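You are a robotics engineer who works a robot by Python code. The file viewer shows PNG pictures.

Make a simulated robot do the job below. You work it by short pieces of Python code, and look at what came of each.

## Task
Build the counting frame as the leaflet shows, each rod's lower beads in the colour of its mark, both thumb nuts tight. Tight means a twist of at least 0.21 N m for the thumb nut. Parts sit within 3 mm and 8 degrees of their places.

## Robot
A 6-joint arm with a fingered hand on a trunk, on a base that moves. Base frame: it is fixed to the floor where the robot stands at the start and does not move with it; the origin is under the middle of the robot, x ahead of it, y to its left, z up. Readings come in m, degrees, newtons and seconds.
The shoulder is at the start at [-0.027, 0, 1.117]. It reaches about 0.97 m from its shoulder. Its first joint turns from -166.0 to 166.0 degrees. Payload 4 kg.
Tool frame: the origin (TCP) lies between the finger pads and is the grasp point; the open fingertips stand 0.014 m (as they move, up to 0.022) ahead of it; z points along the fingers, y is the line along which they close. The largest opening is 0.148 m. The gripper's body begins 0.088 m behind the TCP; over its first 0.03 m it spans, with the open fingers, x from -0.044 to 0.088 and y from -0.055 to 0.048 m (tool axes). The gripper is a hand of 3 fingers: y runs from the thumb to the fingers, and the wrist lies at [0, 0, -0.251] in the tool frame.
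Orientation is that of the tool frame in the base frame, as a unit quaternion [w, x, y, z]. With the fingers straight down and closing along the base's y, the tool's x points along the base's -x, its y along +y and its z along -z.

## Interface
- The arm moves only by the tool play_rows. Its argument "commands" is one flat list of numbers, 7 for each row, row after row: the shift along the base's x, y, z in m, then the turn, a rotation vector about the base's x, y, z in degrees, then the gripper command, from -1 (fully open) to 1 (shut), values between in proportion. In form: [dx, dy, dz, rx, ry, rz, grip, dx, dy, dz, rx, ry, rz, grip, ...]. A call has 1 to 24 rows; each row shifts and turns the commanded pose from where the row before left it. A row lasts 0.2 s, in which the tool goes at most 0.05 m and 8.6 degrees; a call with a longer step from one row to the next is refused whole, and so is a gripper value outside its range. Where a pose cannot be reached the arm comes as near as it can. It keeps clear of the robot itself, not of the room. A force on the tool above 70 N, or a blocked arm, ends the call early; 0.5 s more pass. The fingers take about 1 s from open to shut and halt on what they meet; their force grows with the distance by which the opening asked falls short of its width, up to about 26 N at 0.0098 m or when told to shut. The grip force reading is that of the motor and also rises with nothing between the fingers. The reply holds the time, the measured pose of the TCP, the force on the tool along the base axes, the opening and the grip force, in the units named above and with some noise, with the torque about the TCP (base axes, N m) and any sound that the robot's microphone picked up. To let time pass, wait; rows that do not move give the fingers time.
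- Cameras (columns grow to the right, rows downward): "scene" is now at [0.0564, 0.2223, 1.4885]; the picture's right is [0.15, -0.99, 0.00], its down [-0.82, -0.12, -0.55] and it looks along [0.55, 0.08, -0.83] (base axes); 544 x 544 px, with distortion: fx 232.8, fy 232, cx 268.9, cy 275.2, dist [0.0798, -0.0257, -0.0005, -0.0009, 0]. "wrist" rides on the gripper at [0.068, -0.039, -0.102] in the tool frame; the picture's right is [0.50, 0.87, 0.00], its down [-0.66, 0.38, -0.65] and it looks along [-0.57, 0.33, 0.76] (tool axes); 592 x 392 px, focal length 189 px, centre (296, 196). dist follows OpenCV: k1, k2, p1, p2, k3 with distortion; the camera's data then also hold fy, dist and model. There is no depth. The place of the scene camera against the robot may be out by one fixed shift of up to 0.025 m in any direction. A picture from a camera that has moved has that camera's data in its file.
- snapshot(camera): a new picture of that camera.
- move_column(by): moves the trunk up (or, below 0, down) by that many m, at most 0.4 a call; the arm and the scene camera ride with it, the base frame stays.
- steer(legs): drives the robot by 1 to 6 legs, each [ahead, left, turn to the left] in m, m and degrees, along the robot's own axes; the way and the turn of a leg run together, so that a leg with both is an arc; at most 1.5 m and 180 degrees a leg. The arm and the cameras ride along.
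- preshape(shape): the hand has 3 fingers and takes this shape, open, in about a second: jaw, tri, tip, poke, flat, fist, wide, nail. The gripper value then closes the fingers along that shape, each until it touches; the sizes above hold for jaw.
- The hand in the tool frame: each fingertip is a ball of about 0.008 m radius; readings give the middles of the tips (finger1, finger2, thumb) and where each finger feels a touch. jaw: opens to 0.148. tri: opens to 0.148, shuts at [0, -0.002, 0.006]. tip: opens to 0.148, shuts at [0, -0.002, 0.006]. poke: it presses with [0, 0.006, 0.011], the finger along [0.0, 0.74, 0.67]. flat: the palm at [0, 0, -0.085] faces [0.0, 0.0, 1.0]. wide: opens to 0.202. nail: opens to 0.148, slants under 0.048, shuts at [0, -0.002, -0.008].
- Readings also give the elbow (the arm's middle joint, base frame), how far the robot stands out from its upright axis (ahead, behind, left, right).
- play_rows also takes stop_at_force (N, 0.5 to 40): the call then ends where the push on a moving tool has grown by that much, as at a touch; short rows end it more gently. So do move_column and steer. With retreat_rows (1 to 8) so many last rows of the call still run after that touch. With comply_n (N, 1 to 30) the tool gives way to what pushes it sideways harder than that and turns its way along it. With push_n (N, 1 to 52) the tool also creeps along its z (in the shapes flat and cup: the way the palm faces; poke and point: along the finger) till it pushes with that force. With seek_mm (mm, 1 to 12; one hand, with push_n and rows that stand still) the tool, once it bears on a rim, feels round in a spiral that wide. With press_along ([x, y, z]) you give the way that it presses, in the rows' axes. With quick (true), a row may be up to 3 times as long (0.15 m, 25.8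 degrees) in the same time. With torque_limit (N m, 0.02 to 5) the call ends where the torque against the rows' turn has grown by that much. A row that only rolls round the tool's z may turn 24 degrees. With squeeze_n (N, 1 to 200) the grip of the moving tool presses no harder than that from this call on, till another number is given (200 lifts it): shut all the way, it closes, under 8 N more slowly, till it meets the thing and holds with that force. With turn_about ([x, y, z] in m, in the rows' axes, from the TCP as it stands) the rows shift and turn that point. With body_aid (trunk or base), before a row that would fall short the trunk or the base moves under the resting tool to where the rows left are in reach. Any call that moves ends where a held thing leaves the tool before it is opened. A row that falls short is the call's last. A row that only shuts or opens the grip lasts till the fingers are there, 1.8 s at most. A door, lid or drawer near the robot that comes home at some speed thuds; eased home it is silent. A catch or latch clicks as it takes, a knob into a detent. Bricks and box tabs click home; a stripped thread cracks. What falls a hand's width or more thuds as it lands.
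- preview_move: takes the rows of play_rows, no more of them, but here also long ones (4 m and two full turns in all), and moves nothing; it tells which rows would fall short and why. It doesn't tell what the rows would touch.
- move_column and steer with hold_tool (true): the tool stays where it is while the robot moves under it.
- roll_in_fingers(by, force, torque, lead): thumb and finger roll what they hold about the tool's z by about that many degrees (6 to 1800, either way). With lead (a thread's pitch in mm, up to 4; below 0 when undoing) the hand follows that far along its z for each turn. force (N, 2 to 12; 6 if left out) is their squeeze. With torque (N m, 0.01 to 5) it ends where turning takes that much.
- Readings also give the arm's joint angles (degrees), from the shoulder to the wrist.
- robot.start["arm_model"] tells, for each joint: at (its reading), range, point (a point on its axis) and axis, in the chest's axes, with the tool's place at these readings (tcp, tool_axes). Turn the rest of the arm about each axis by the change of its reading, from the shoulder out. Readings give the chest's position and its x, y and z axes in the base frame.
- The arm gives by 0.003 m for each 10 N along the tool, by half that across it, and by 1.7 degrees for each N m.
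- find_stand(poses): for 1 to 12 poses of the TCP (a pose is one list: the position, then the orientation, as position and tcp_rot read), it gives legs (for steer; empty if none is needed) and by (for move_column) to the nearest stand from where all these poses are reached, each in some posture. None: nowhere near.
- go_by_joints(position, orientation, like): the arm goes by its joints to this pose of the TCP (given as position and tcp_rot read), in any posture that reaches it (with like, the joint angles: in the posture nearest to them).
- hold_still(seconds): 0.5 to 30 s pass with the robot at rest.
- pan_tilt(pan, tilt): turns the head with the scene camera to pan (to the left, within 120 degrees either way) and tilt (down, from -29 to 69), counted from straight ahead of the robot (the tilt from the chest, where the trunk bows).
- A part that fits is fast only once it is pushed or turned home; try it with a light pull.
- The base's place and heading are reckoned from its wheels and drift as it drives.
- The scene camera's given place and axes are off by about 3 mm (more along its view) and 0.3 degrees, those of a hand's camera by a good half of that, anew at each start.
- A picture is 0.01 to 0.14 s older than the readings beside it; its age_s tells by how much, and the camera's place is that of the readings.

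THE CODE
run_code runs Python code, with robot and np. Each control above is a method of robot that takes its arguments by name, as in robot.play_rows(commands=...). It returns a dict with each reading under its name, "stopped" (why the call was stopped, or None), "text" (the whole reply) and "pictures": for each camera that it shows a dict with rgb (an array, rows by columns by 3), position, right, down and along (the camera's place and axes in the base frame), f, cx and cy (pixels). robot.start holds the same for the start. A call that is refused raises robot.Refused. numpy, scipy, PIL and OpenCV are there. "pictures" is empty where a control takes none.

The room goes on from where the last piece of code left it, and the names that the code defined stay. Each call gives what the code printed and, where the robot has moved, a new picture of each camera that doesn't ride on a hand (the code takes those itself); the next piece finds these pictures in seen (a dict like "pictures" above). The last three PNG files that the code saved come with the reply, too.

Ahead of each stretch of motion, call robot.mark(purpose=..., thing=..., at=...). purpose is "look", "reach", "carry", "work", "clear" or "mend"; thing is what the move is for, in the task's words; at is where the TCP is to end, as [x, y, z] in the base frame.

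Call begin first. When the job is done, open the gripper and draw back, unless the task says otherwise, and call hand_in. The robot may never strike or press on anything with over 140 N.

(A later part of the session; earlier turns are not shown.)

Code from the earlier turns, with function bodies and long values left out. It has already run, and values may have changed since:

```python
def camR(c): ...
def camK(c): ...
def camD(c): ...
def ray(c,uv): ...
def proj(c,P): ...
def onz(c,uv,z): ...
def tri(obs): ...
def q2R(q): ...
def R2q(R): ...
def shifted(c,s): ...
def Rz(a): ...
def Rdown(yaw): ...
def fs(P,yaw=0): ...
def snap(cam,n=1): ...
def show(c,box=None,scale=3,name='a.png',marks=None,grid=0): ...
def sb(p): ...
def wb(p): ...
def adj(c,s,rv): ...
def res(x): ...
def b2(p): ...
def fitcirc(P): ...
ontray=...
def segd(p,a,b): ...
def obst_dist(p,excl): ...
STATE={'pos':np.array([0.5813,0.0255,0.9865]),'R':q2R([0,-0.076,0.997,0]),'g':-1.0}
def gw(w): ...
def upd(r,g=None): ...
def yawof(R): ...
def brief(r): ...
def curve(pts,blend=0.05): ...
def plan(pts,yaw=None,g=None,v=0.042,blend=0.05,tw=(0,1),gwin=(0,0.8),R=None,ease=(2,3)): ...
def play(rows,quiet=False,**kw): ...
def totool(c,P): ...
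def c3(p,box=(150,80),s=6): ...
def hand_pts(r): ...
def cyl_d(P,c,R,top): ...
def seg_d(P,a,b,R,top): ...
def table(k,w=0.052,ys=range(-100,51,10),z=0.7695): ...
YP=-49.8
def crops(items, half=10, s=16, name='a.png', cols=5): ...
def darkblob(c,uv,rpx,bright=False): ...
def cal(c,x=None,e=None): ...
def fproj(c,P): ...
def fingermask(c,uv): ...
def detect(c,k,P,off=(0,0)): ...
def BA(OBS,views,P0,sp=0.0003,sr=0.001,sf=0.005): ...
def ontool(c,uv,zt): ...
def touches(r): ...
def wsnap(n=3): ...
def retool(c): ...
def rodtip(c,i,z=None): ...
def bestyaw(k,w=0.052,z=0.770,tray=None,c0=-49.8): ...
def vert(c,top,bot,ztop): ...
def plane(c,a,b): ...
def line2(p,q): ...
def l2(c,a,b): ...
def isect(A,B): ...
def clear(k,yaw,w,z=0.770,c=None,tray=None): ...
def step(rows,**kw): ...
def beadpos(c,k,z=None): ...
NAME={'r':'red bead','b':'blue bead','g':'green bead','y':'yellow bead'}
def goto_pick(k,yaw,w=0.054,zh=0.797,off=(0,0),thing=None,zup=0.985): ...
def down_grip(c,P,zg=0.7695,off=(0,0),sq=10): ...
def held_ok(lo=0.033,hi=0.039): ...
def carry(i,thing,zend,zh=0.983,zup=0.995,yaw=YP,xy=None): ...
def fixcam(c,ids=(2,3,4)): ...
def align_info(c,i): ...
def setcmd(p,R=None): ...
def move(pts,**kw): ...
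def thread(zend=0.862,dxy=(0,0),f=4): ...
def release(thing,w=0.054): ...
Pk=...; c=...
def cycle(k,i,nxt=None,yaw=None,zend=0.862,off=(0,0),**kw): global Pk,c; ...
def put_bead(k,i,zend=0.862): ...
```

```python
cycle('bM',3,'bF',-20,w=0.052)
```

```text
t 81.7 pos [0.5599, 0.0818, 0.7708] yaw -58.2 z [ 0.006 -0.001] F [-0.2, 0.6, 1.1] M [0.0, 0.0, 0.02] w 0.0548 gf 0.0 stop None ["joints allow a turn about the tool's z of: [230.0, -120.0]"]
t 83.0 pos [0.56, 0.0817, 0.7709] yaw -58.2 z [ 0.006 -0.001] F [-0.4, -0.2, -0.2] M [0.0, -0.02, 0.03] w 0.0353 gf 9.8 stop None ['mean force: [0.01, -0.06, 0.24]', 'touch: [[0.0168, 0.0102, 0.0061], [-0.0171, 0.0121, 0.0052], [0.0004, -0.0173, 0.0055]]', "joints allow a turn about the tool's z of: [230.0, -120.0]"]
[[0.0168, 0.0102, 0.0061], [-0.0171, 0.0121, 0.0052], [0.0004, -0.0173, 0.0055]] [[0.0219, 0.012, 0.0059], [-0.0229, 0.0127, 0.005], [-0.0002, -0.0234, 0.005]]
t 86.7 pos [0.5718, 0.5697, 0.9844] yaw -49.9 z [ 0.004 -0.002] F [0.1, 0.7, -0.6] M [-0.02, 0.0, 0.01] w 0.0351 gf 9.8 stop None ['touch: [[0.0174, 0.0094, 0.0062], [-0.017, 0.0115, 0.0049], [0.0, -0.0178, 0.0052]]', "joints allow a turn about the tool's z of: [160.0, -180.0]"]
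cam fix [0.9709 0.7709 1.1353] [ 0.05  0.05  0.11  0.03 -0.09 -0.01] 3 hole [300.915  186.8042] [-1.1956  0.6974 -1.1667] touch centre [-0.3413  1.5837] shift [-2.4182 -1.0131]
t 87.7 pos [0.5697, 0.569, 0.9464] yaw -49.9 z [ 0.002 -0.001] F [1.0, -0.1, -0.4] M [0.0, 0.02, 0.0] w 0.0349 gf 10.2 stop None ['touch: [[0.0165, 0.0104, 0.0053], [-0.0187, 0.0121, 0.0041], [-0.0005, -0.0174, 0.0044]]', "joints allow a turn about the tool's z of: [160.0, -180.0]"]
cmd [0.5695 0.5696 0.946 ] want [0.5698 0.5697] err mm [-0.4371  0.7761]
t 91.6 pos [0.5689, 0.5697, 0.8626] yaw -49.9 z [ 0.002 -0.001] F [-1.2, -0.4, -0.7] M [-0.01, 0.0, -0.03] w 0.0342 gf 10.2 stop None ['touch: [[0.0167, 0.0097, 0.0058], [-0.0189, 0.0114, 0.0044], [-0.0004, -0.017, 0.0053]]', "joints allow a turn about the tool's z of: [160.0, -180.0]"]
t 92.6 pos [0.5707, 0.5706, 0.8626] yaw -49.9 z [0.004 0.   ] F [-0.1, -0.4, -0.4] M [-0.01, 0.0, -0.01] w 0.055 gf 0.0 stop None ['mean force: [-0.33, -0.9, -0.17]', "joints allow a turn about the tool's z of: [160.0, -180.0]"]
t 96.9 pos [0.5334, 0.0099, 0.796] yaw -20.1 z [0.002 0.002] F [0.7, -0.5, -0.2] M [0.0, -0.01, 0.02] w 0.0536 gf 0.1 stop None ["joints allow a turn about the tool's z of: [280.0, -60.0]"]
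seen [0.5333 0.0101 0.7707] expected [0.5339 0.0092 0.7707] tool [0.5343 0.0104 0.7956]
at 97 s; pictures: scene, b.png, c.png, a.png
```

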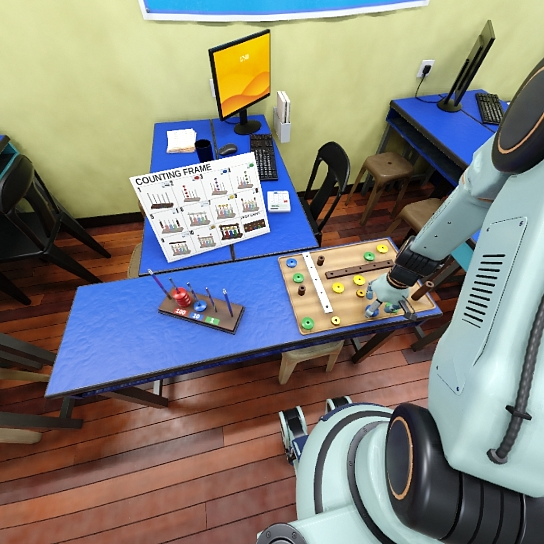

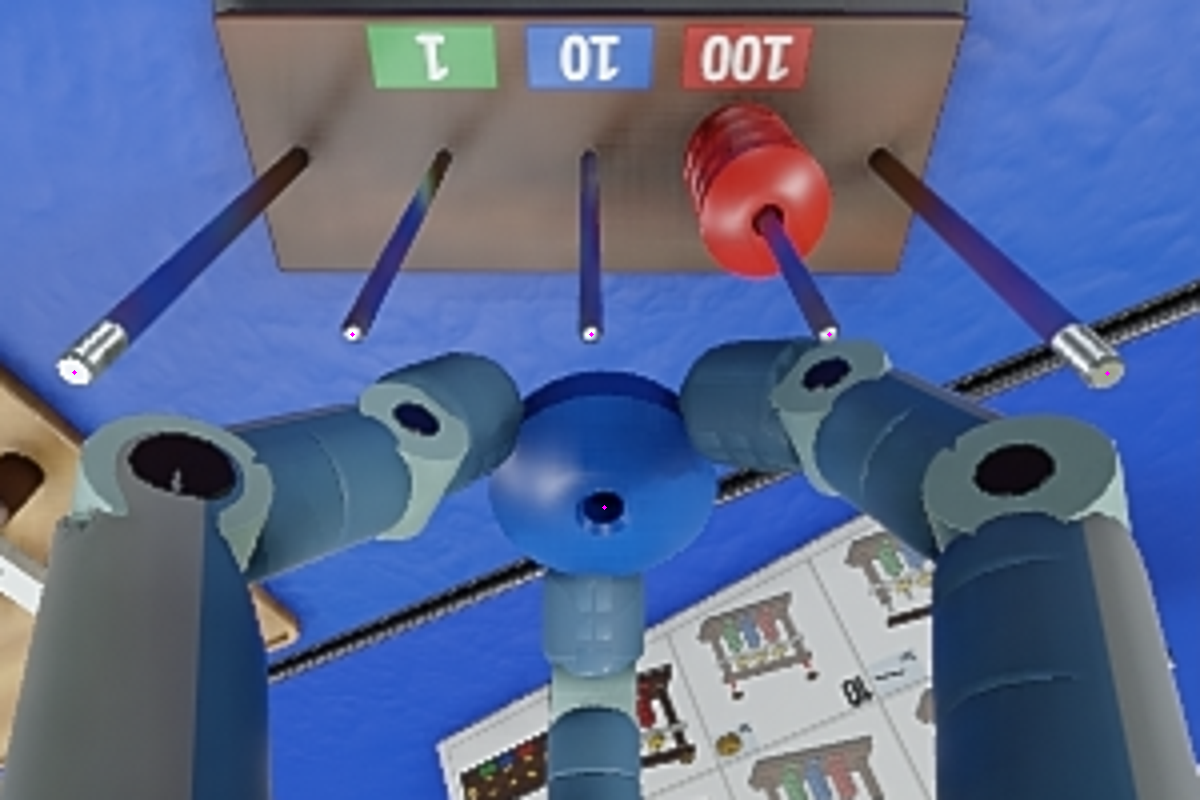

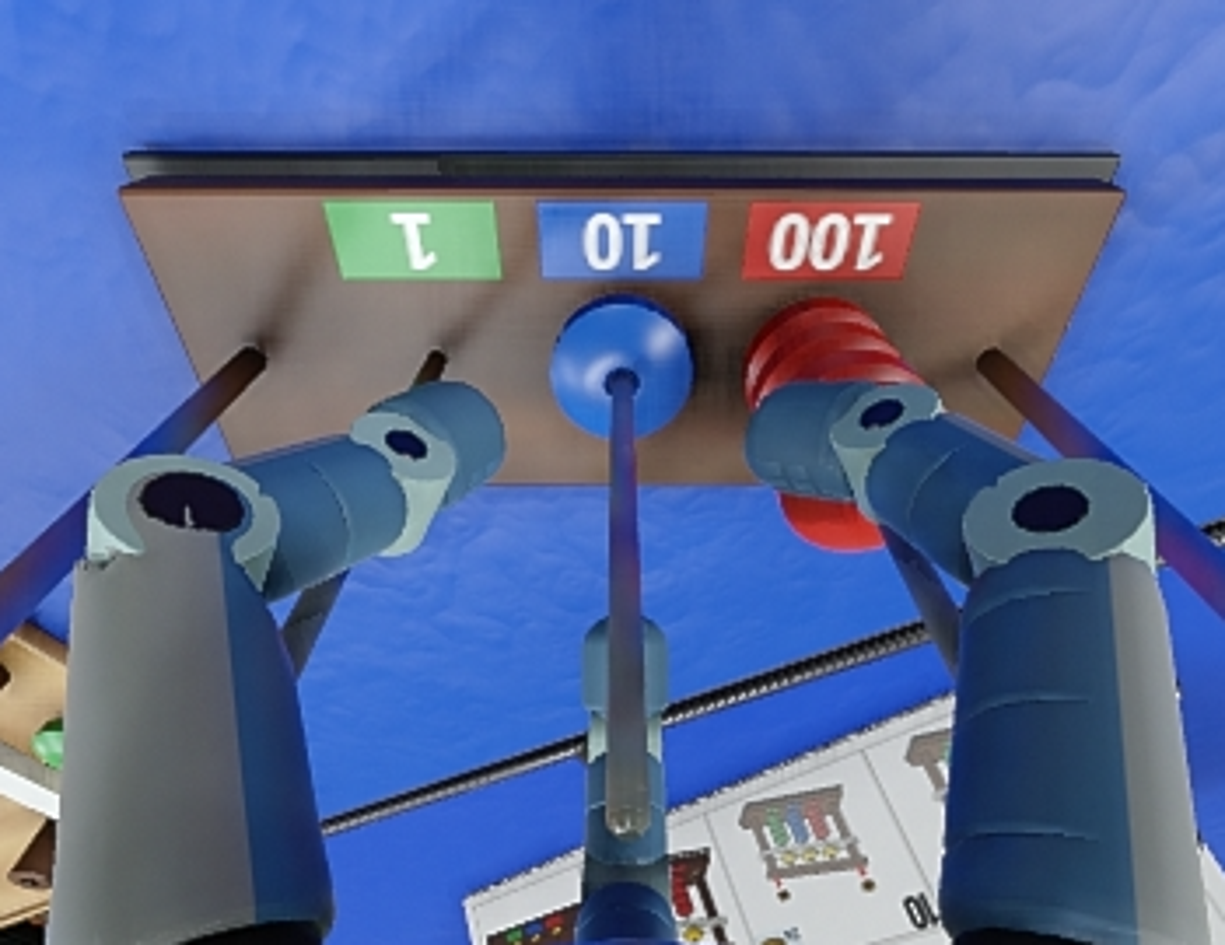

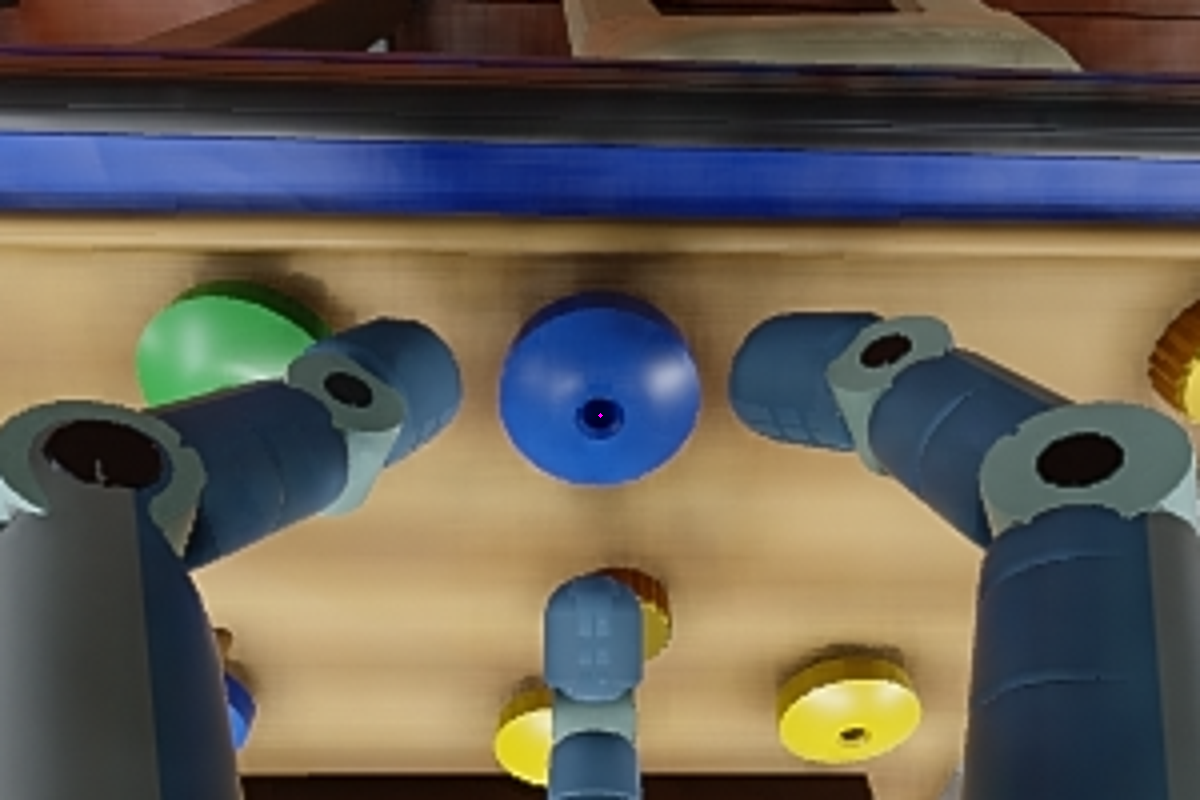

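```python
print([(y,round(clear('bR',y,0.052)[0]*1000,1),clear('bR',y,0.052)[1]) for y in range(-80,-40,5)])
cycle('bF',3,'bR',-66,w=0.052,zh=0.80)
```

```text
[(-80, np.float64(7.9), 'peg2'), (-75, np.float64(10.1), 'peg2'), (-70, np.float64(10.0), 'T'), (-65, np.float64(7.5), 'T'), (-60, np.float64(5.5), 'T'), (-55, np.float64(3.7), 'T'), (-50, np.float64(2.1), 'T'), (-45, np.float64(-1.2), 'lB')]
t 98.4 pos [0.5318, 0.0097, 0.77] yaw -20.2 z [0.002 0.002] F [-1.0, -0.3, -0.3] M [0.02, 0.0, 0.0] w 0.0536 gf 0.2 stop None ["joints allow a turn about the tool's z of: [290.0, -60.0]"]
t 99.7 pos [0.5318, 0.0097, 0.7701] yaw -20.2 z [0.002 0.002] F [1.0, -0.4, 1.7] M [-0.02, 0.0, 0.02] w 0.0353 gf 10.2 stop None ['mean force: [0.2, 0.04, 0.2]', 'touch: [[0.0168, 0.0109, 0.0052], [-0.0167, 0.0104, 0.0056], [-0.0011, -0.0191, 0.0059]]', "joints allow a turn about the tool's z of: [290.0, -60.0]"]
[[0.0168, 0.0109, 0.0052], [-0.0167, 0.0104, 0.0056], [-0.0011, -0.0191, 0.0059]] [[0.0225, 0.0121, 0.0045], [-0.022, 0.012, 0.0063], [-0.0005, -0.025, 0.0058]]
t 103.8 pos [0.5732, 0.5708, 0.9826] yaw -49.9 z [ 0.    -0.004] F [-1.2, 0.9, -0.7] M [-0.01, -0.02, 0.02] w 0.0349 gf 10.2 stop None ['touch: [[0.0164, 0.01, 0.0049], [-0.017, 0.0112, 0.0051], [-0.0003, -0.018, 0.0049]]', "joints allow a turn about the tool's z of: [160.0, -180.0]"]
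cam fix [0.2946 0.9774 0.8653] [ 0.06  0.22  0.09  0.02 -0.09 -0.21] 3 hole [300.8713 185.4535] [ 0.0918 -0.1182 -1.6333] touch centre [-0.6384  1.182 ] shift [-3.0108 -0.9919]
t 104.9 pos [0.5708, 0.5697, 0.9464] yaw -49.8 z [-0.001 -0.002] F [0.2, -0.2, -0.6] M [-0.01, -0.01, -0.01] w 0.035 gf 10.0 stop None ['touch: [[0.0171, 0.0113, 0.005], [-0.0179, 0.0111, 0.0051], [-0.0012, -0.0176, 0.0046]]', "joints allow a turn about the tool's z of: [160.0, -180.0]"]
cmd [0.5702 0.5693 0.946 ] want [0.5713 0.5692] err mm [ 0.0128 -0.3732]
t 108.6 pos [0.5701, 0.5695, 0.862] yaw -49.8 z [-0.001 -0.002] F [-1.4, -1.2, 1.2] M [-0.01, -0.02, -0.02] w 0.0354 gf 10.2 stop None ['touch: [[0.0173, 0.0097, 0.005], [-0.0168, 0.0106, 0.0053], [-0.0018, -0.0182, 0.0048]]', "joints allow a turn about the tool's z of: [160.0, -180.0]"]
t 109.6 pos [0.5705, 0.5697, 0.8621] yaw -49.8 z [-0.001 -0.002] F [-0.2, -1.0, 0.4] M [-0.02, 0.0, 0.0] w 0.0546 gf 0.0 stop None ['mean force: [-0.74, 0.02, -0.05]', "joints allow a turn about the tool's z of: [160.0, -180.0]"]
t 114.4 pos [0.6599, -0.0891, 0.8009] yaw -65.9 z [ 0.008 -0.003] F [0.3, 0.2, -0.4] M [-0.01, -0.03, -0.03] w 0.0533 gf 0.1 stop None ["joints allow a turn about the tool's z of: [230.0, -110.0]"]
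seen [ 0.6567 -0.0938  0.7702] expected [ 0.6578 -0.0924  0.7702] tool [ 0.6594 -0.0914  0.8001]
at 114 s; pictures: scene, b.png, c.png, a.png
```

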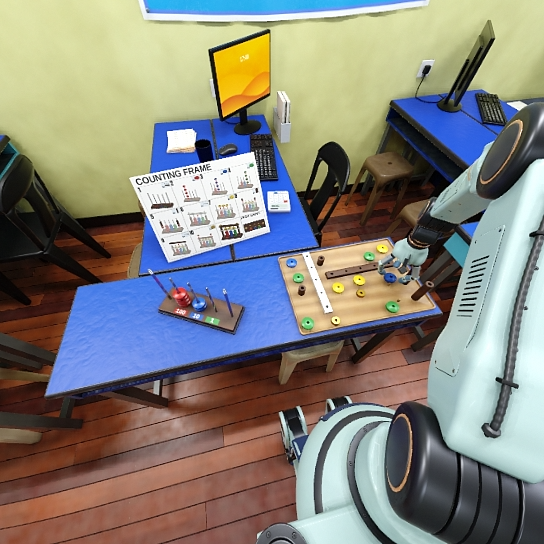

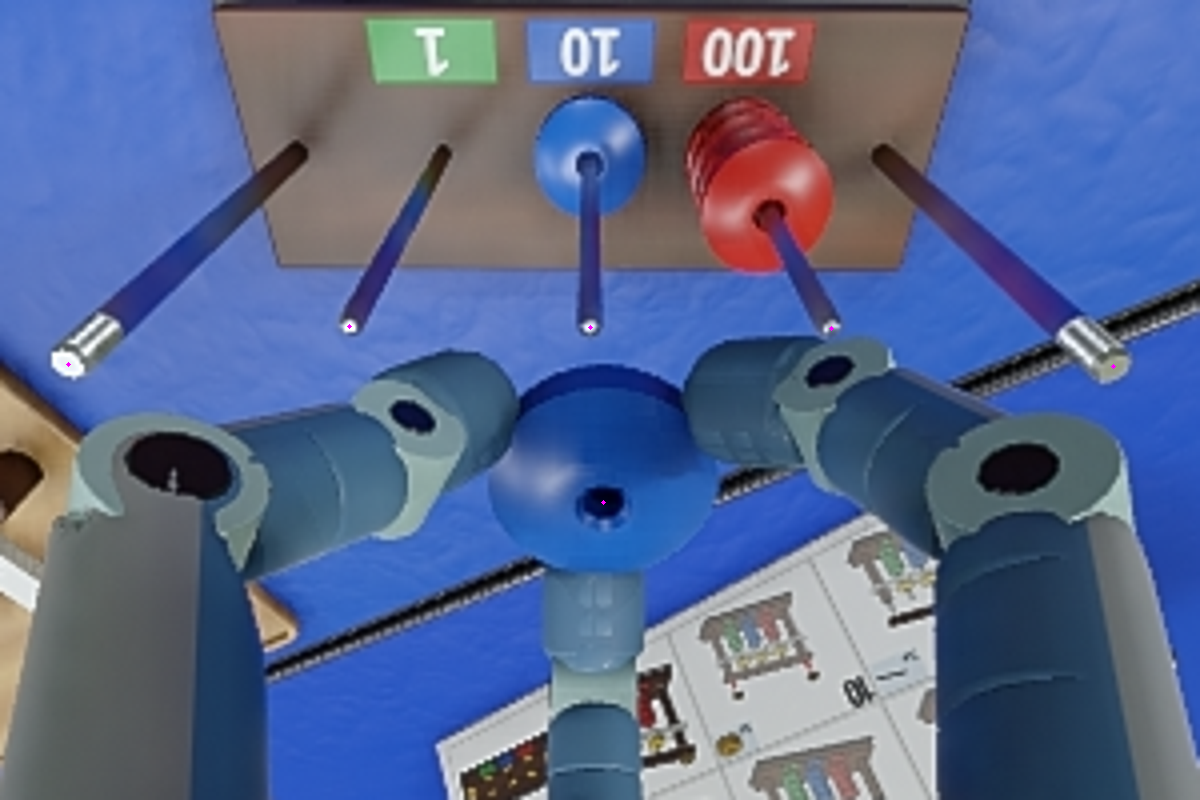

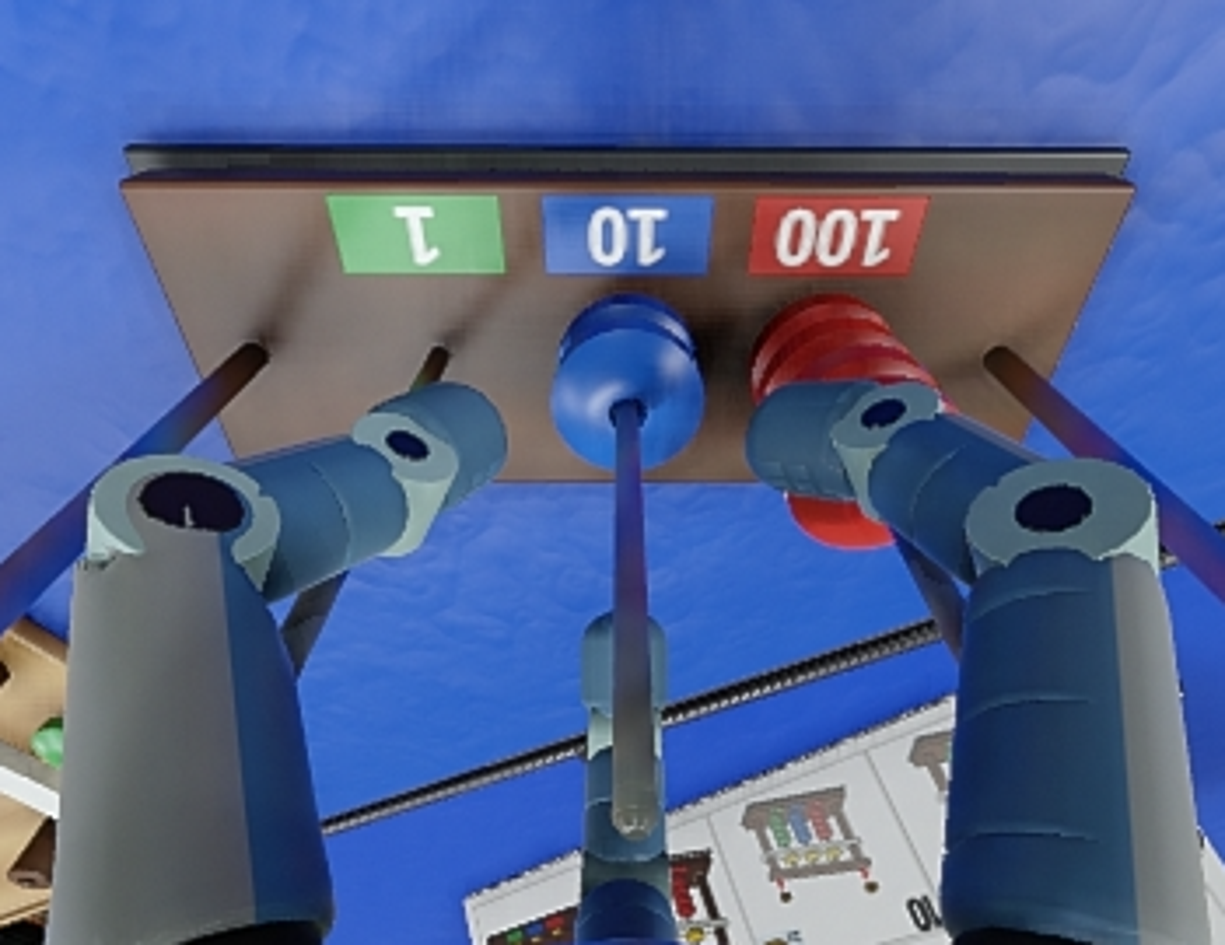

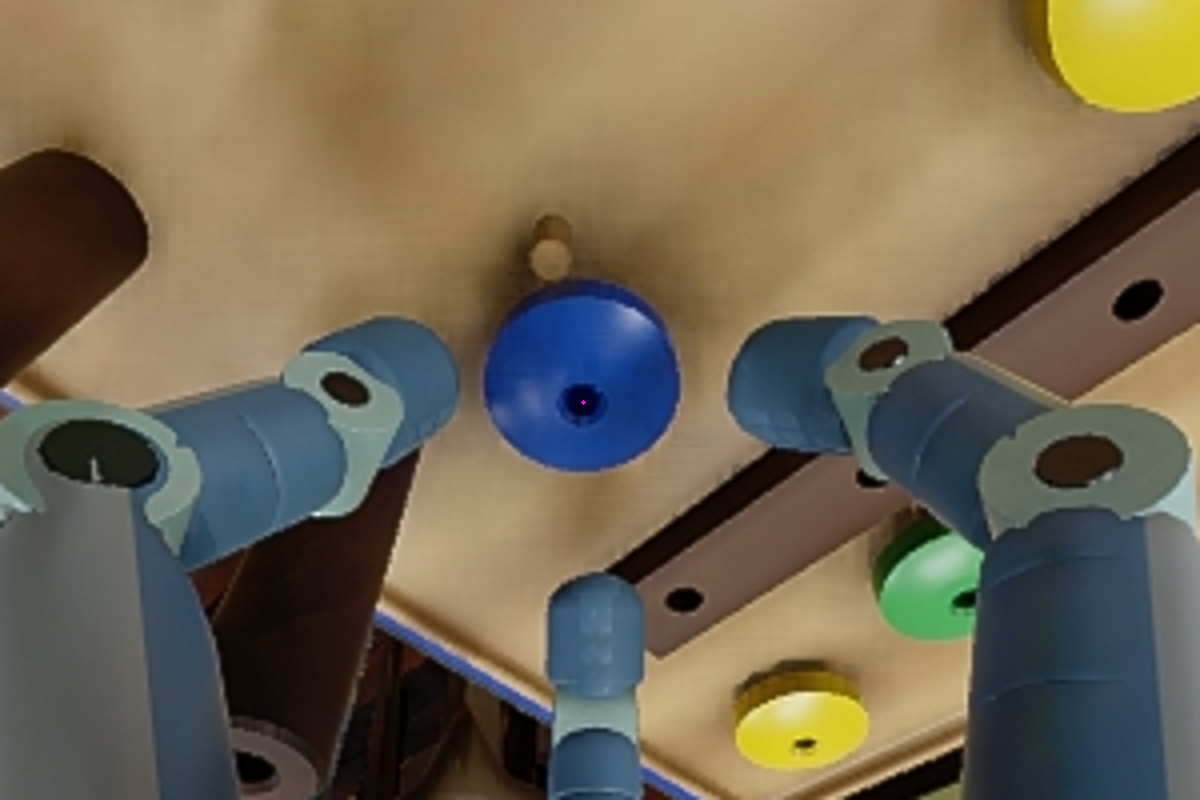

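```python
print([(y,round(clear('bL',y,0.052)[0]*1000,1),clear('bL',y,0.052)[1]) for y in range(-100,-20,5)])
cycle('bR',3,'bL',-60,w=0.052)
```

```text
[(-100, np.float64(1.9), 'W'), (-95, np.float64(2.6), 'W'), (-90, np.float64(1.8), 'gL'), (-85, np.float64(0.7), 'gL'), (-80, np.float64(0.3), 'gL'), (-75, np.float64(0.4), 'gL'), (-70, np.float64(1.1), 'gL'), (-65, np.float64(2.4), 'gL'), (-60, np.float64(3.6), 'rim3'), (-55, np.float64(3.4), 'rim3'), (-50, np.float64(2.3), 'rim0'), (-45, np.float64(1.4), 'rim0'), (-40, np.float64(0.6), 'rim0'), (-35, np.float64(0.1), 'rim0'), (-30, np.float64(-0.2), 'rim0'), (-25, np.float64(-0.3), 'rim0')]
t 116.1 pos [0.6569, -0.0933, 0.7697] yaw -65.9 z [ 0.008 -0.003] F [-0.2, -0.2, -0.8] M [0.02, 0.0, 0.01] w 0.0533 gf 0.0 stop None ["joints allow a turn about the tool's z of: [230.0, -110.0]"]
t 117.6 pos [0.6569, -0.0932, 0.7695] yaw -65.9 z [ 0.008 -0.003] F [0.2, -0.4, -0.7] M [0.0, 0.02, -0.04] w 0.0365 gf 6.7 stop None ['mean force: [0.02, 0.14, 0.38]', 'touch: [[0.0158, 0.0105, 0.0047], [-0.0173, 0.0077, 0.005], [-0.0006, -0.0207, 0.0061]]', "joints allow a turn about the tool's z of: [230.0, -110.0]"]
[[0.0158, 0.0105, 0.0047], [-0.0173, 0.0077, 0.005], [-0.0006, -0.0207, 0.0061]] [[0.0208, 0.0122, 0.0056], [-0.0207, 0.0122, 0.0061], [0.0, -0.0259, 0.0053]]
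t 122.1 pos [0.5724, 0.571, 0.9832] yaw -49.8 z [ 0.003 -0.003] F [0.4, 0.0, -0.5] M [-0.01, 0.03, 0.03] w 0.0368 gf 9.8 stop None ['touch: [[0.0162, 0.0099, 0.0059], [-0.0166, 0.0077, 0.0046], [-0.0002, -0.0204, 0.0052]]', "joints allow a turn about the tool's z of: [160.0, -180.0]"]
cam fix [-0.0715  2.2795  0.8292] [ 0.1   0.02  0.13  0.01 -0.11 -0.04] 3 hole [297.6074 185.0861] [-0.9174 -2.0783 -1.3667] touch centre [ 0.469  -1.1738] shift [-1.031  -0.2311]
t 123.0 pos [0.5736, 0.5719, 0.9459] yaw -49.8 z [0.004 0.   ] F [0.2, -0.2, 0.0] M [0.02, -0.01, 0.01] w 0.0368 gf 9.9 stop None ['touch: [[0.0164, 0.0104, 0.0054], [-0.0183, 0.0079, 0.005], [-0.0012, -0.0193, 0.0051]]', "joints allow a turn about the tool's z of: [160.0, -180.0]"]
cmd [0.5714 0.5709 0.946 ] want [0.5721 0.5713] err mm [-1.9252 -0.6734]
t 126.8 pos [0.5718, 0.572, 0.8606] yaw -49.8 z [0.004 0.   ] F [0.1, -0.9, 0.5] M [0.02, 0.01, 0.0] w 0.0372 gf 10.4 stop None ['touch: [[0.0153, 0.0087, 0.0051], [-0.0177, 0.0073, 0.0055], [-0.0008, -0.0217, 0.0052]]', "joints allow a turn about the tool's z of: [160.0, -180.0]"]
t 127.8 pos [0.5718, 0.5721, 0.8608] yaw -49.8 z [0.004 0.   ] F [-0.2, -0.2, -0.3] M [0.0, 0.0, 0.02] w 0.0547 gf 0.1 stop None ['mean force: [0.01, 0.0, -0.26]', "joints allow a turn about the tool's z of: [160.0, -180.0]"]
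t 131.4 pos [0.7448, 0.2488, 0.7966] yaw -60.3 z [0.003 0.001] F [0.1, 0.4, 0.6] M [0.01, -0.02, 0.02] w 0.0537 gf 0.0 stop None ["joints allow a turn about the tool's z of: [190.0, -150.0]"]
seen [0.7444 0.2493 0.7706] expected [0.7433 0.2492 0.7706] tool [0.7457 0.2489 0.797 ]
at 131 s; pictures: scene, b.png, c.png, a.png
```

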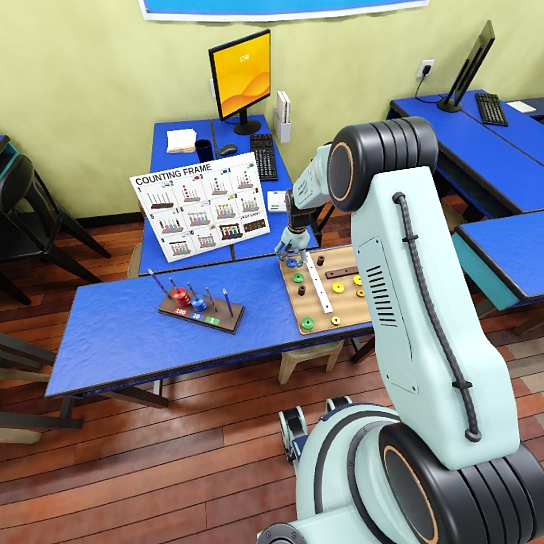

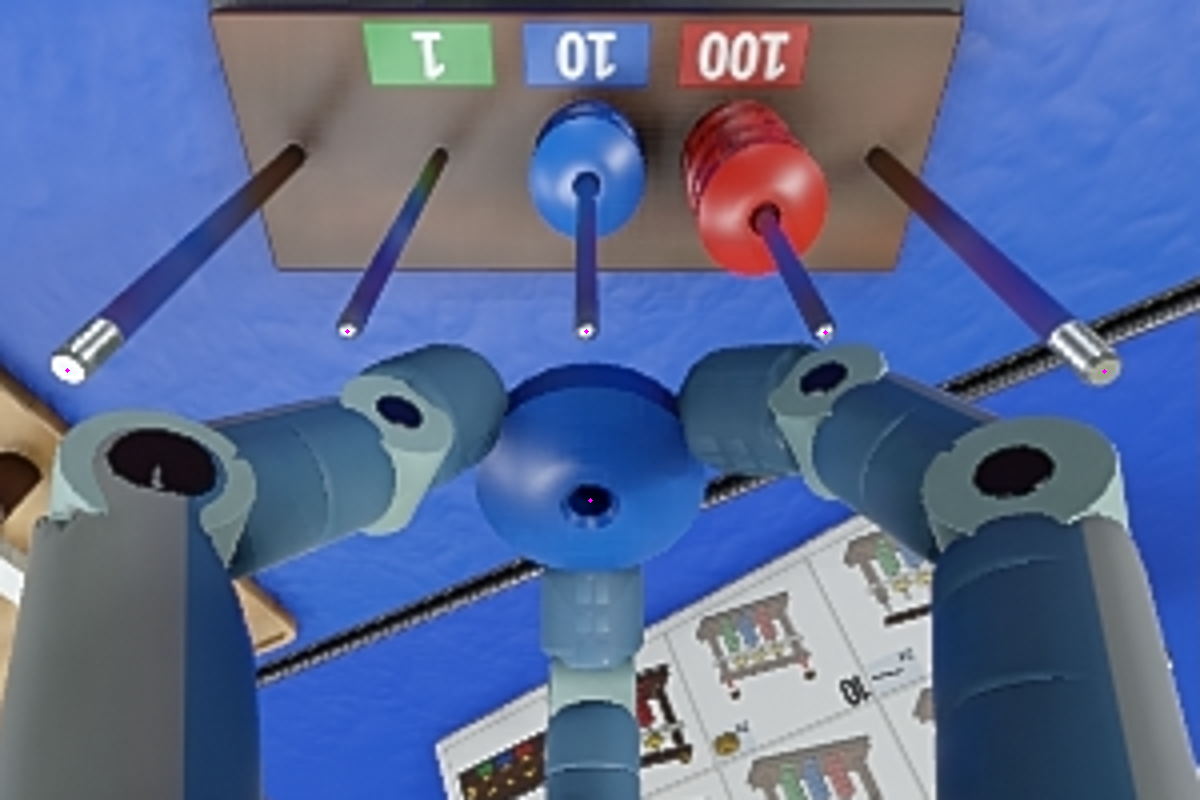

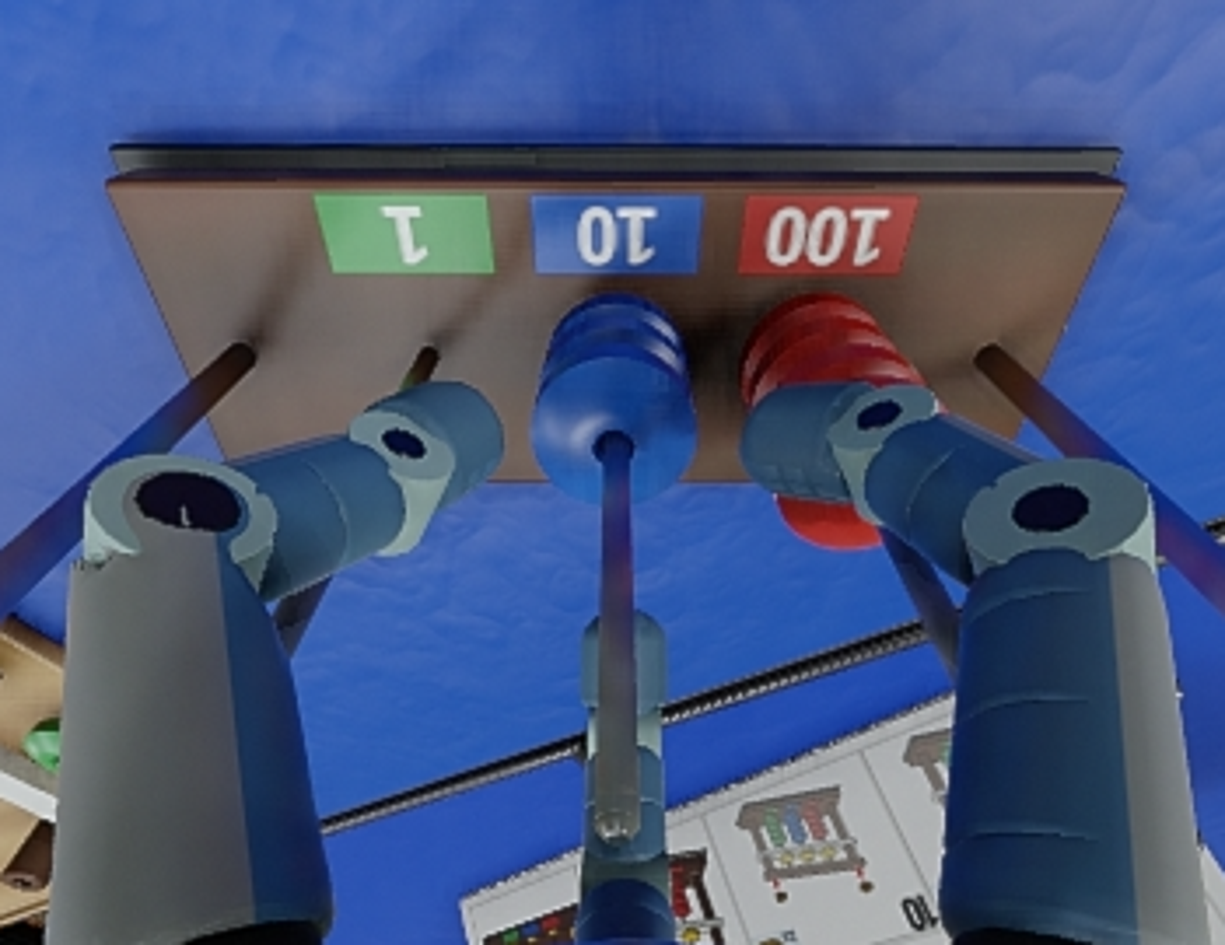

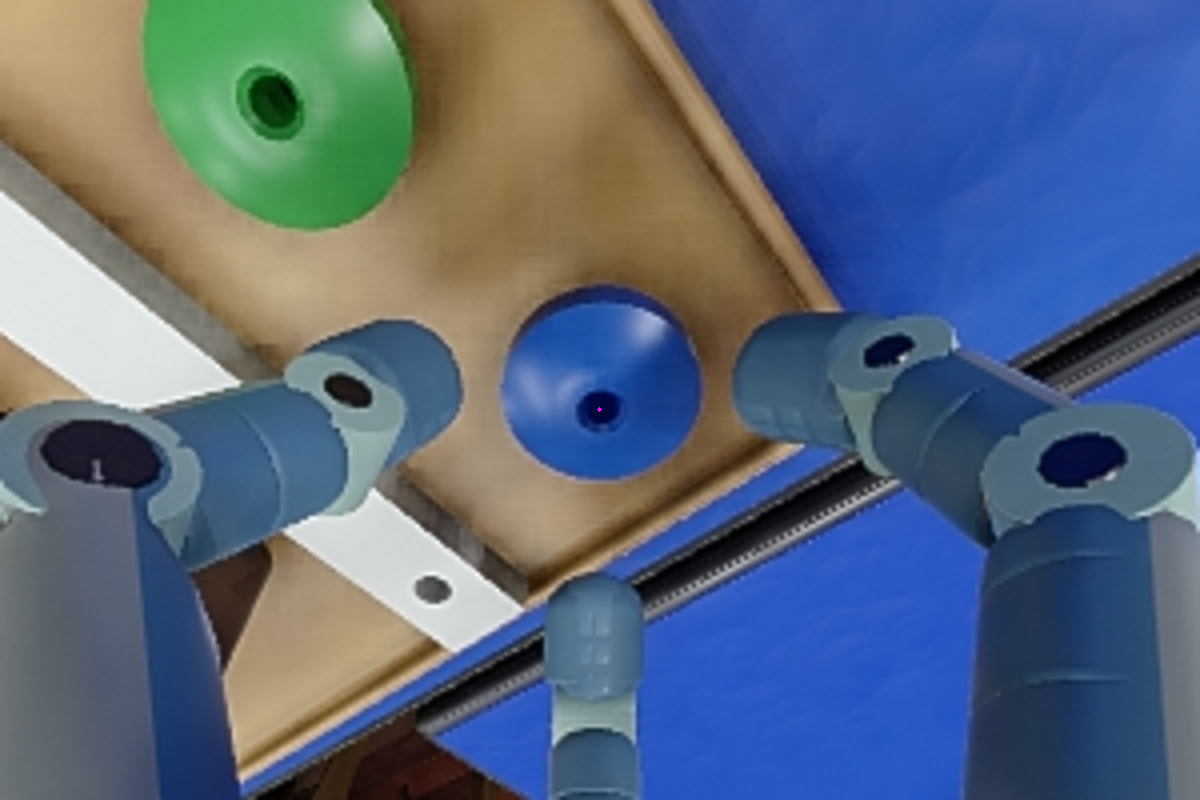

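```python
cycle('bL',3,'gFR',-20,w=0.052)
```

```text
t 133.1 pos [0.7428, 0.2521, 0.77] yaw -60.3 z [0.003 0.001] F [0.1, -0.2, 2.4] M [0.06, 0.0, -0.01] w 0.0538 gf 0.1 stop None ['touch: [[0.0362, 0.0203, 0.008], -, -]', "joints allow a turn about the tool's z of: [190.0, -150.0]"]
t 134.3 pos [0.7427, 0.2523, 0.7697] yaw -60.3 z [0.003 0.001] F [-0.3, 0.2, -0.6] M [0.01, -0.02, 0.0] w 0.0372 gf 10.9 stop None ['mean force: [0.05, -0.15, 0.57]', 'touch: [[0.0175, 0.0086, 0.0046], [-0.0164, 0.0099, 0.0054], [0.0006, -0.0193, 0.0047]]', "joints allow a turn about the tool's z of: [190.0, -150.0]"]
[[0.0175, 0.0086, 0.0046], [-0.0164, 0.0099, 0.0054], [0.0006, -0.0193, 0.0047]] [[0.0225, 0.0126, 0.0049], [-0.0214, 0.0126, 0.0049], [-0.0005, -0.025, 0.0059]]
t 137.6 pos [0.5728, 0.5714, 0.985] yaw -49.8 z [0.008 0.003] F [-0.2, 0.7, -1.0] M [-0.02, 0.01, 0.01] w 0.0369 gf 10.1 stop None ['touch: [[0.0175, 0.0095, 0.0053], [-0.0153, 0.0093, 0.0056], [0.0007, -0.0181, 0.005]]', "joints allow a turn about the tool's z of: [160.0, -180.0]"]
cam fix [-0.0364  0.2787  0.1315] [ 0.02  0.26 -0.   -0.03 -0.01 -0.23] 3 hole [298.9899 185.7929] [-1.0138 -0.936  -1.3   ] touch centre [1.154  0.5367] shift [-2.3465 -1.2741]
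t 138.5 pos [0.571, 0.5713, 0.9442] yaw -49.8 z [0.006 0.004] F [-0.2, -0.3, 0.3] M [-0.01, 0.03, -0.01] w 0.0369 gf 9.9 stop None ['touch: [[0.0178, 0.0095, 0.0044], [-0.0156, 0.0097, 0.0046], [0.0011, -0.0191, 0.0051]]', "joints allow a turn about the tool's z of: [160.0, -180.0]"]
cmd [0.5703 0.57   0.946 ] want [0.5711 0.5705] err mm [-0.369   0.4458]
t 142.2 pos [0.5709, 0.5711, 0.8622] yaw -49.8 z [0.006 0.004] F [0.3, 0.3, -0.2] M [-0.01, 0.0, 0.01] w 0.0366 gf 9.7 stop None ['touch: [[0.0182, 0.0084, 0.0052], [-0.0158, 0.0097, 0.0051], [0.0011, -0.0192, 0.0043]]', "joints allow a turn about the tool's z of: [160.0, -180.0]"]
t 143.3 pos [0.5708, 0.5711, 0.8625] yaw -49.8 z [0.007 0.006] F [-0.6, 0.9, -0.3] M [0.01, -0.03, 0.04] w 0.0552 gf 0.1 stop None ['mean force: [0.19, 0.24, 0.26]', "joints allow a turn about the tool's z of: [160.0, -180.0]"]
t 147.8 pos [0.5446, -0.0587, 0.7976] yaw -20.4 z [-0.002  0.002] F [0.3, 0.3, -0.3] M [0.01, -0.02, 0.01] w 0.0521 gf 0.0 stop None ["joints allow a turn about the tool's z of: [280.0, -60.0]"]
seen [ 0.5422 -0.0601  0.7708] expected [ 0.5434 -0.0601  0.7708] tool [ 0.544  -0.0586  0.7967]
at 148 s; pictures: scene, b.png, c.png, a.png
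```

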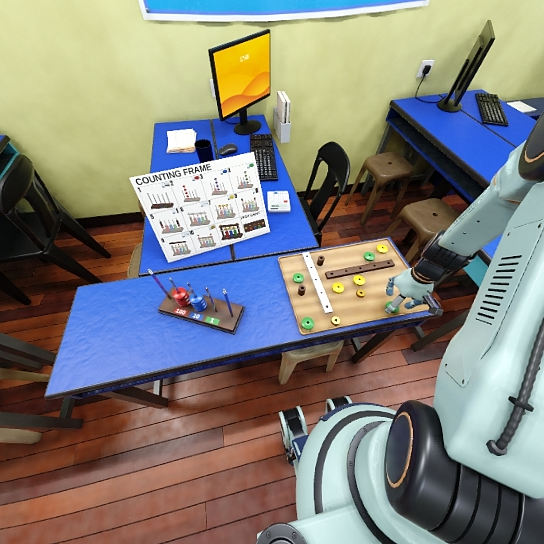

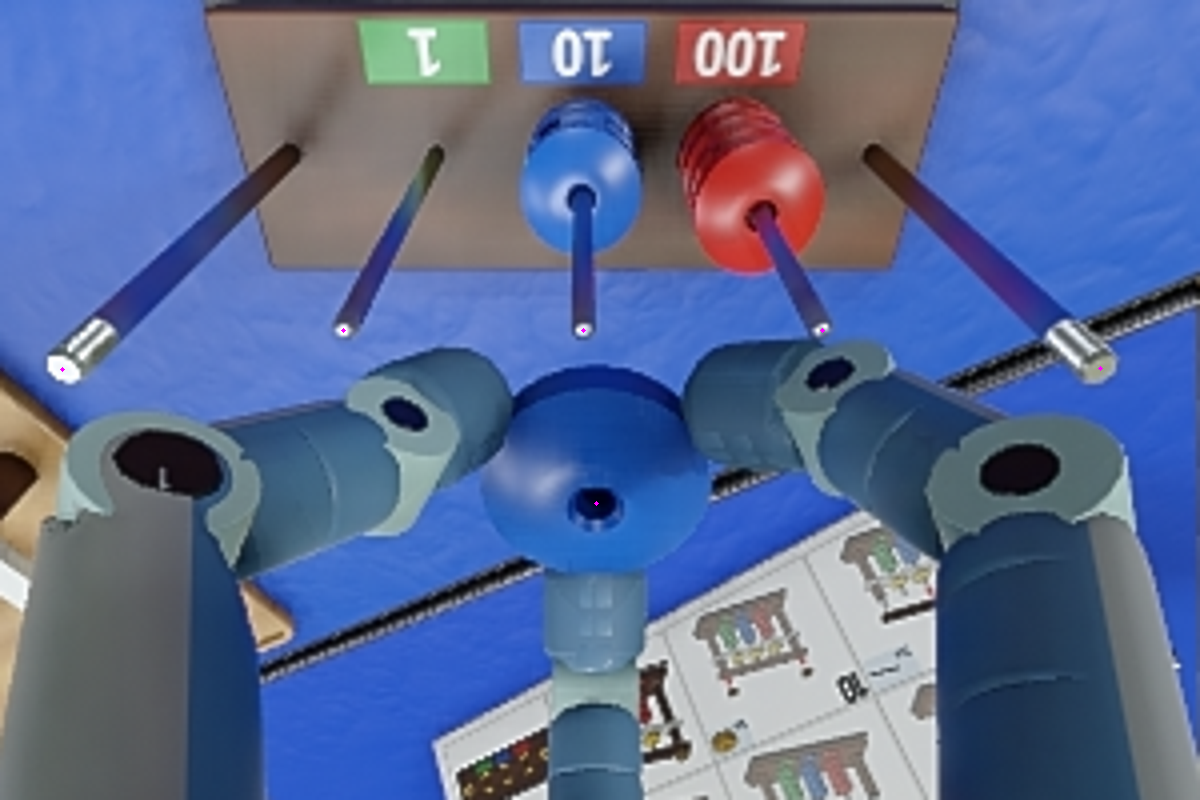

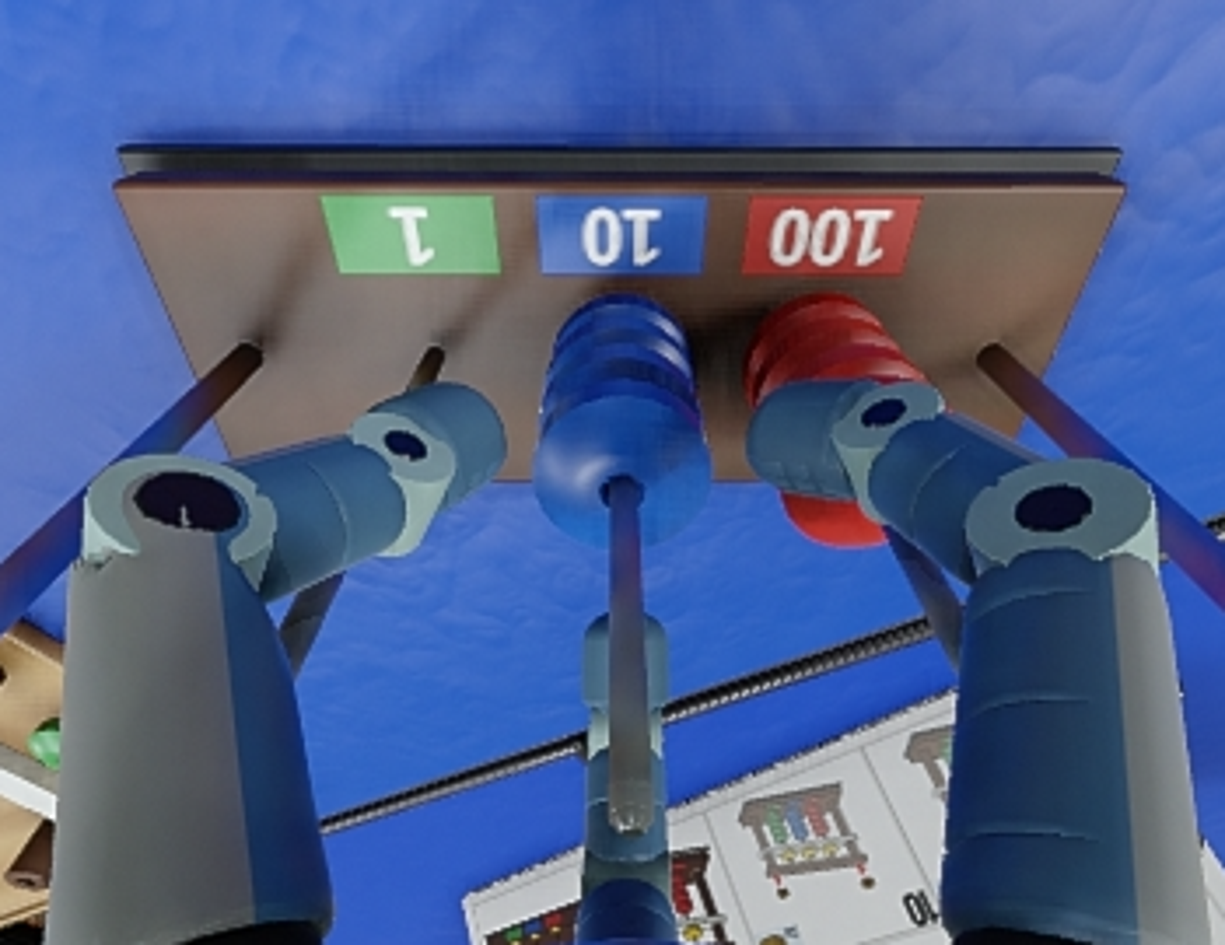

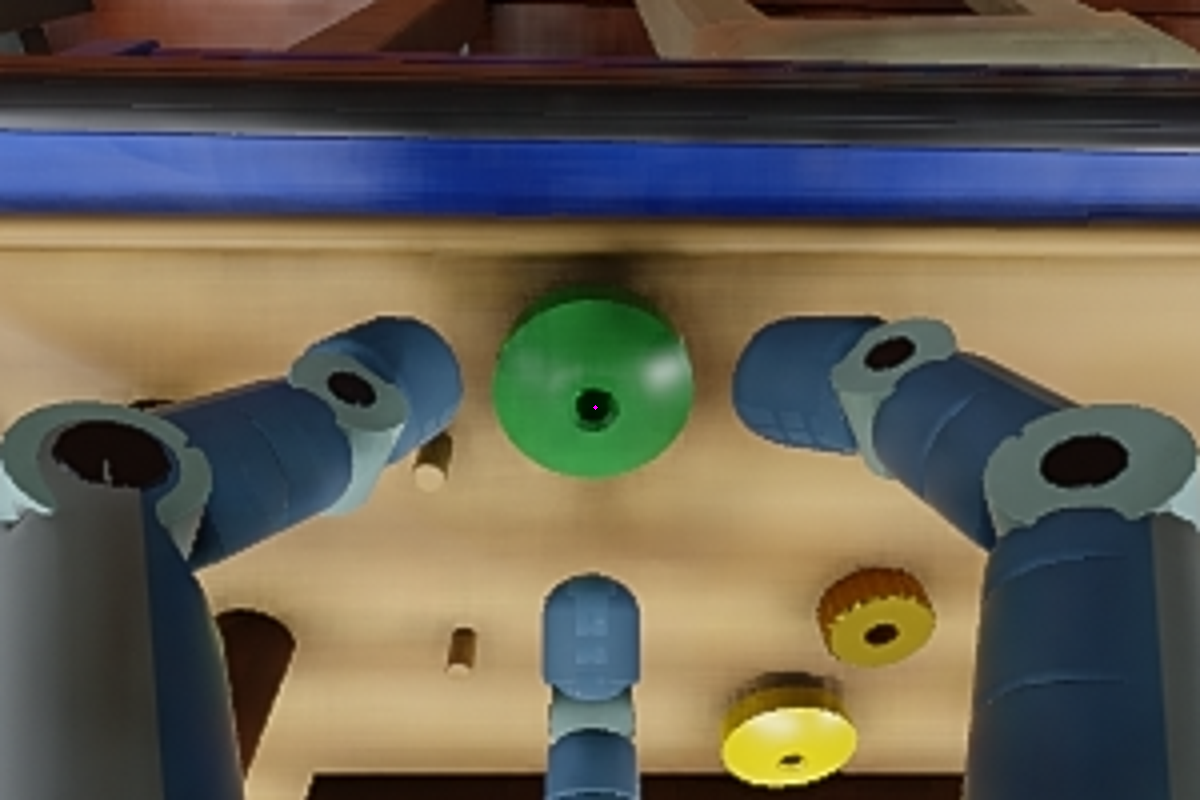

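```python
cycle('gFR',4,'gB',-20,w=0.052,off=(0.0007,0))
```

```text
t 149.8 pos [0.5424, -0.0599, 0.7707] yaw -20.4 z [0. 0.] F [-0.1, -0.9, 0.8] M [0.01, 0.03, -0.01] w 0.0545 gf 0.1 stop stopped in row 5: the force on the tool changed by as much as was asked; the commanded pose now lies on the row's line, as far along as the tool got ['touch: [-, [-0.0279, 0.0186, 0.0149], -]', "joints allow a turn about the tool's z of: [290.0, -50.0]", "stopped in row 5: the force on the tool changed by as much as was asked; the commanded pose now lies on the row's line, as far along as the tool got"]
t 151.2 pos [0.5424, -0.0599, 0.7705] yaw -20.4 z [-0.002  0.002] F [0.5, -0.1, 0.2] M [0.01, -0.02, 0.02] w 0.037 gf 10.5 stop None ['mean force: [-0.11, 0.04, 0.86]', 'touch: [[0.0179, 0.0094, 0.005], [-0.0177, 0.0087, 0.0046], [-0.0002, -0.0205, 0.0053]]', "joints allow a turn about the tool's z of: [290.0, -50.0]"]
[[0.0179, 0.0094, 0.005], [-0.0177, 0.0087, 0.0046], [-0.0002, -0.0205, 0.0053]] [[0.0211, 0.0113, 0.0051], [-0.0217, 0.0117, 0.0047], [0.0005, -0.0249, 0.0049]]
t 155.3 pos [0.5533, 0.5196, 0.9838] yaw -49.3 z [ 0.004 -0.002] F [0.6, 0.6, -0.4] M [-0.02, 0.04, 0.03] w 0.037 gf 9.8 stop None ['touch: [[0.0163, 0.0093, 0.0051], [-0.0171, 0.0089, 0.0051], [-0.0004, -0.0201, 0.0048]]', "joints allow a turn about the tool's z of: [160.0, -180.0]"]
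cam fix [1.1653 1.8082 0.8327] [ 0.15 -0.07 -0.2   0.3   0.17 -0.17] 3 hole [298.3191 185.1706] [-0.5847 -1.7181 -1.6   ] touch centre [-0.2823 -0.7238] shift [-0.8175 -0.906 ]
t 156.4 pos [0.5518, 0.5196, 0.9448] yaw -49.3 z [0.003 0.001] F [-0.9, 0.7, -0.1] M [-0.01, 0.0, -0.01] w 0.037 gf 10.0 stop None ['touch: [[0.0159, 0.0105, 0.0041], [-0.017, 0.0095, 0.0058], [-0.0005, -0.0206, 0.0051]]', "joints allow a turn about the tool's z of: [160.0, -180.0]"]
cmd [0.5525 0.5188 0.946 ] want [0.5531 0.5193] err mm [0.5746 0.589 ]
t 160.2 pos [0.5528, 0.5188, 0.8612] yaw -49.3 z [0.003 0.001] F [-3.8, -0.6, 0.9] M [-0.04, 0.04, 0.0] w 0.0375 gf 9.8 stop None ['touch: [[0.0171, 0.0097, 0.0049], [-0.0168, 0.0094, 0.0046], [-0.0007, -0.0199, 0.0045]]', "joints allow a turn about the tool's z of: [160.0, -180.0]"]
t 161.2 pos [0.553, 0.5188, 0.8613] yaw -49.3 z [0.005 0.002] F [0.5, -0.2, -0.5] M [-0.03, 0.0, 0.0] w 0.0544 gf 0.1 stop None ['mean force: [-0.8, -0.03, 0.59]', "joints allow a turn about the tool's z of: [160.0, -180.0]"]
t 165.7 pos [0.7584, -0.0475, 0.7962] yaw -19.6 z [0.005 0.007] F [0.4, 0.0, 0.0] M [-0.01, -0.03, -0.01] w 0.0514 gf 0.0 stop None ["joints allow a turn about the tool's z of: [260.0, -80.0]"]
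seen [ 0.7586 -0.0489  0.7703] expected [ 0.7591 -0.0479  0.7703] tool [ 0.7593 -0.0481  0.795 ]
at 166 s; pictures: scene, b.png, c.png, a.png
```

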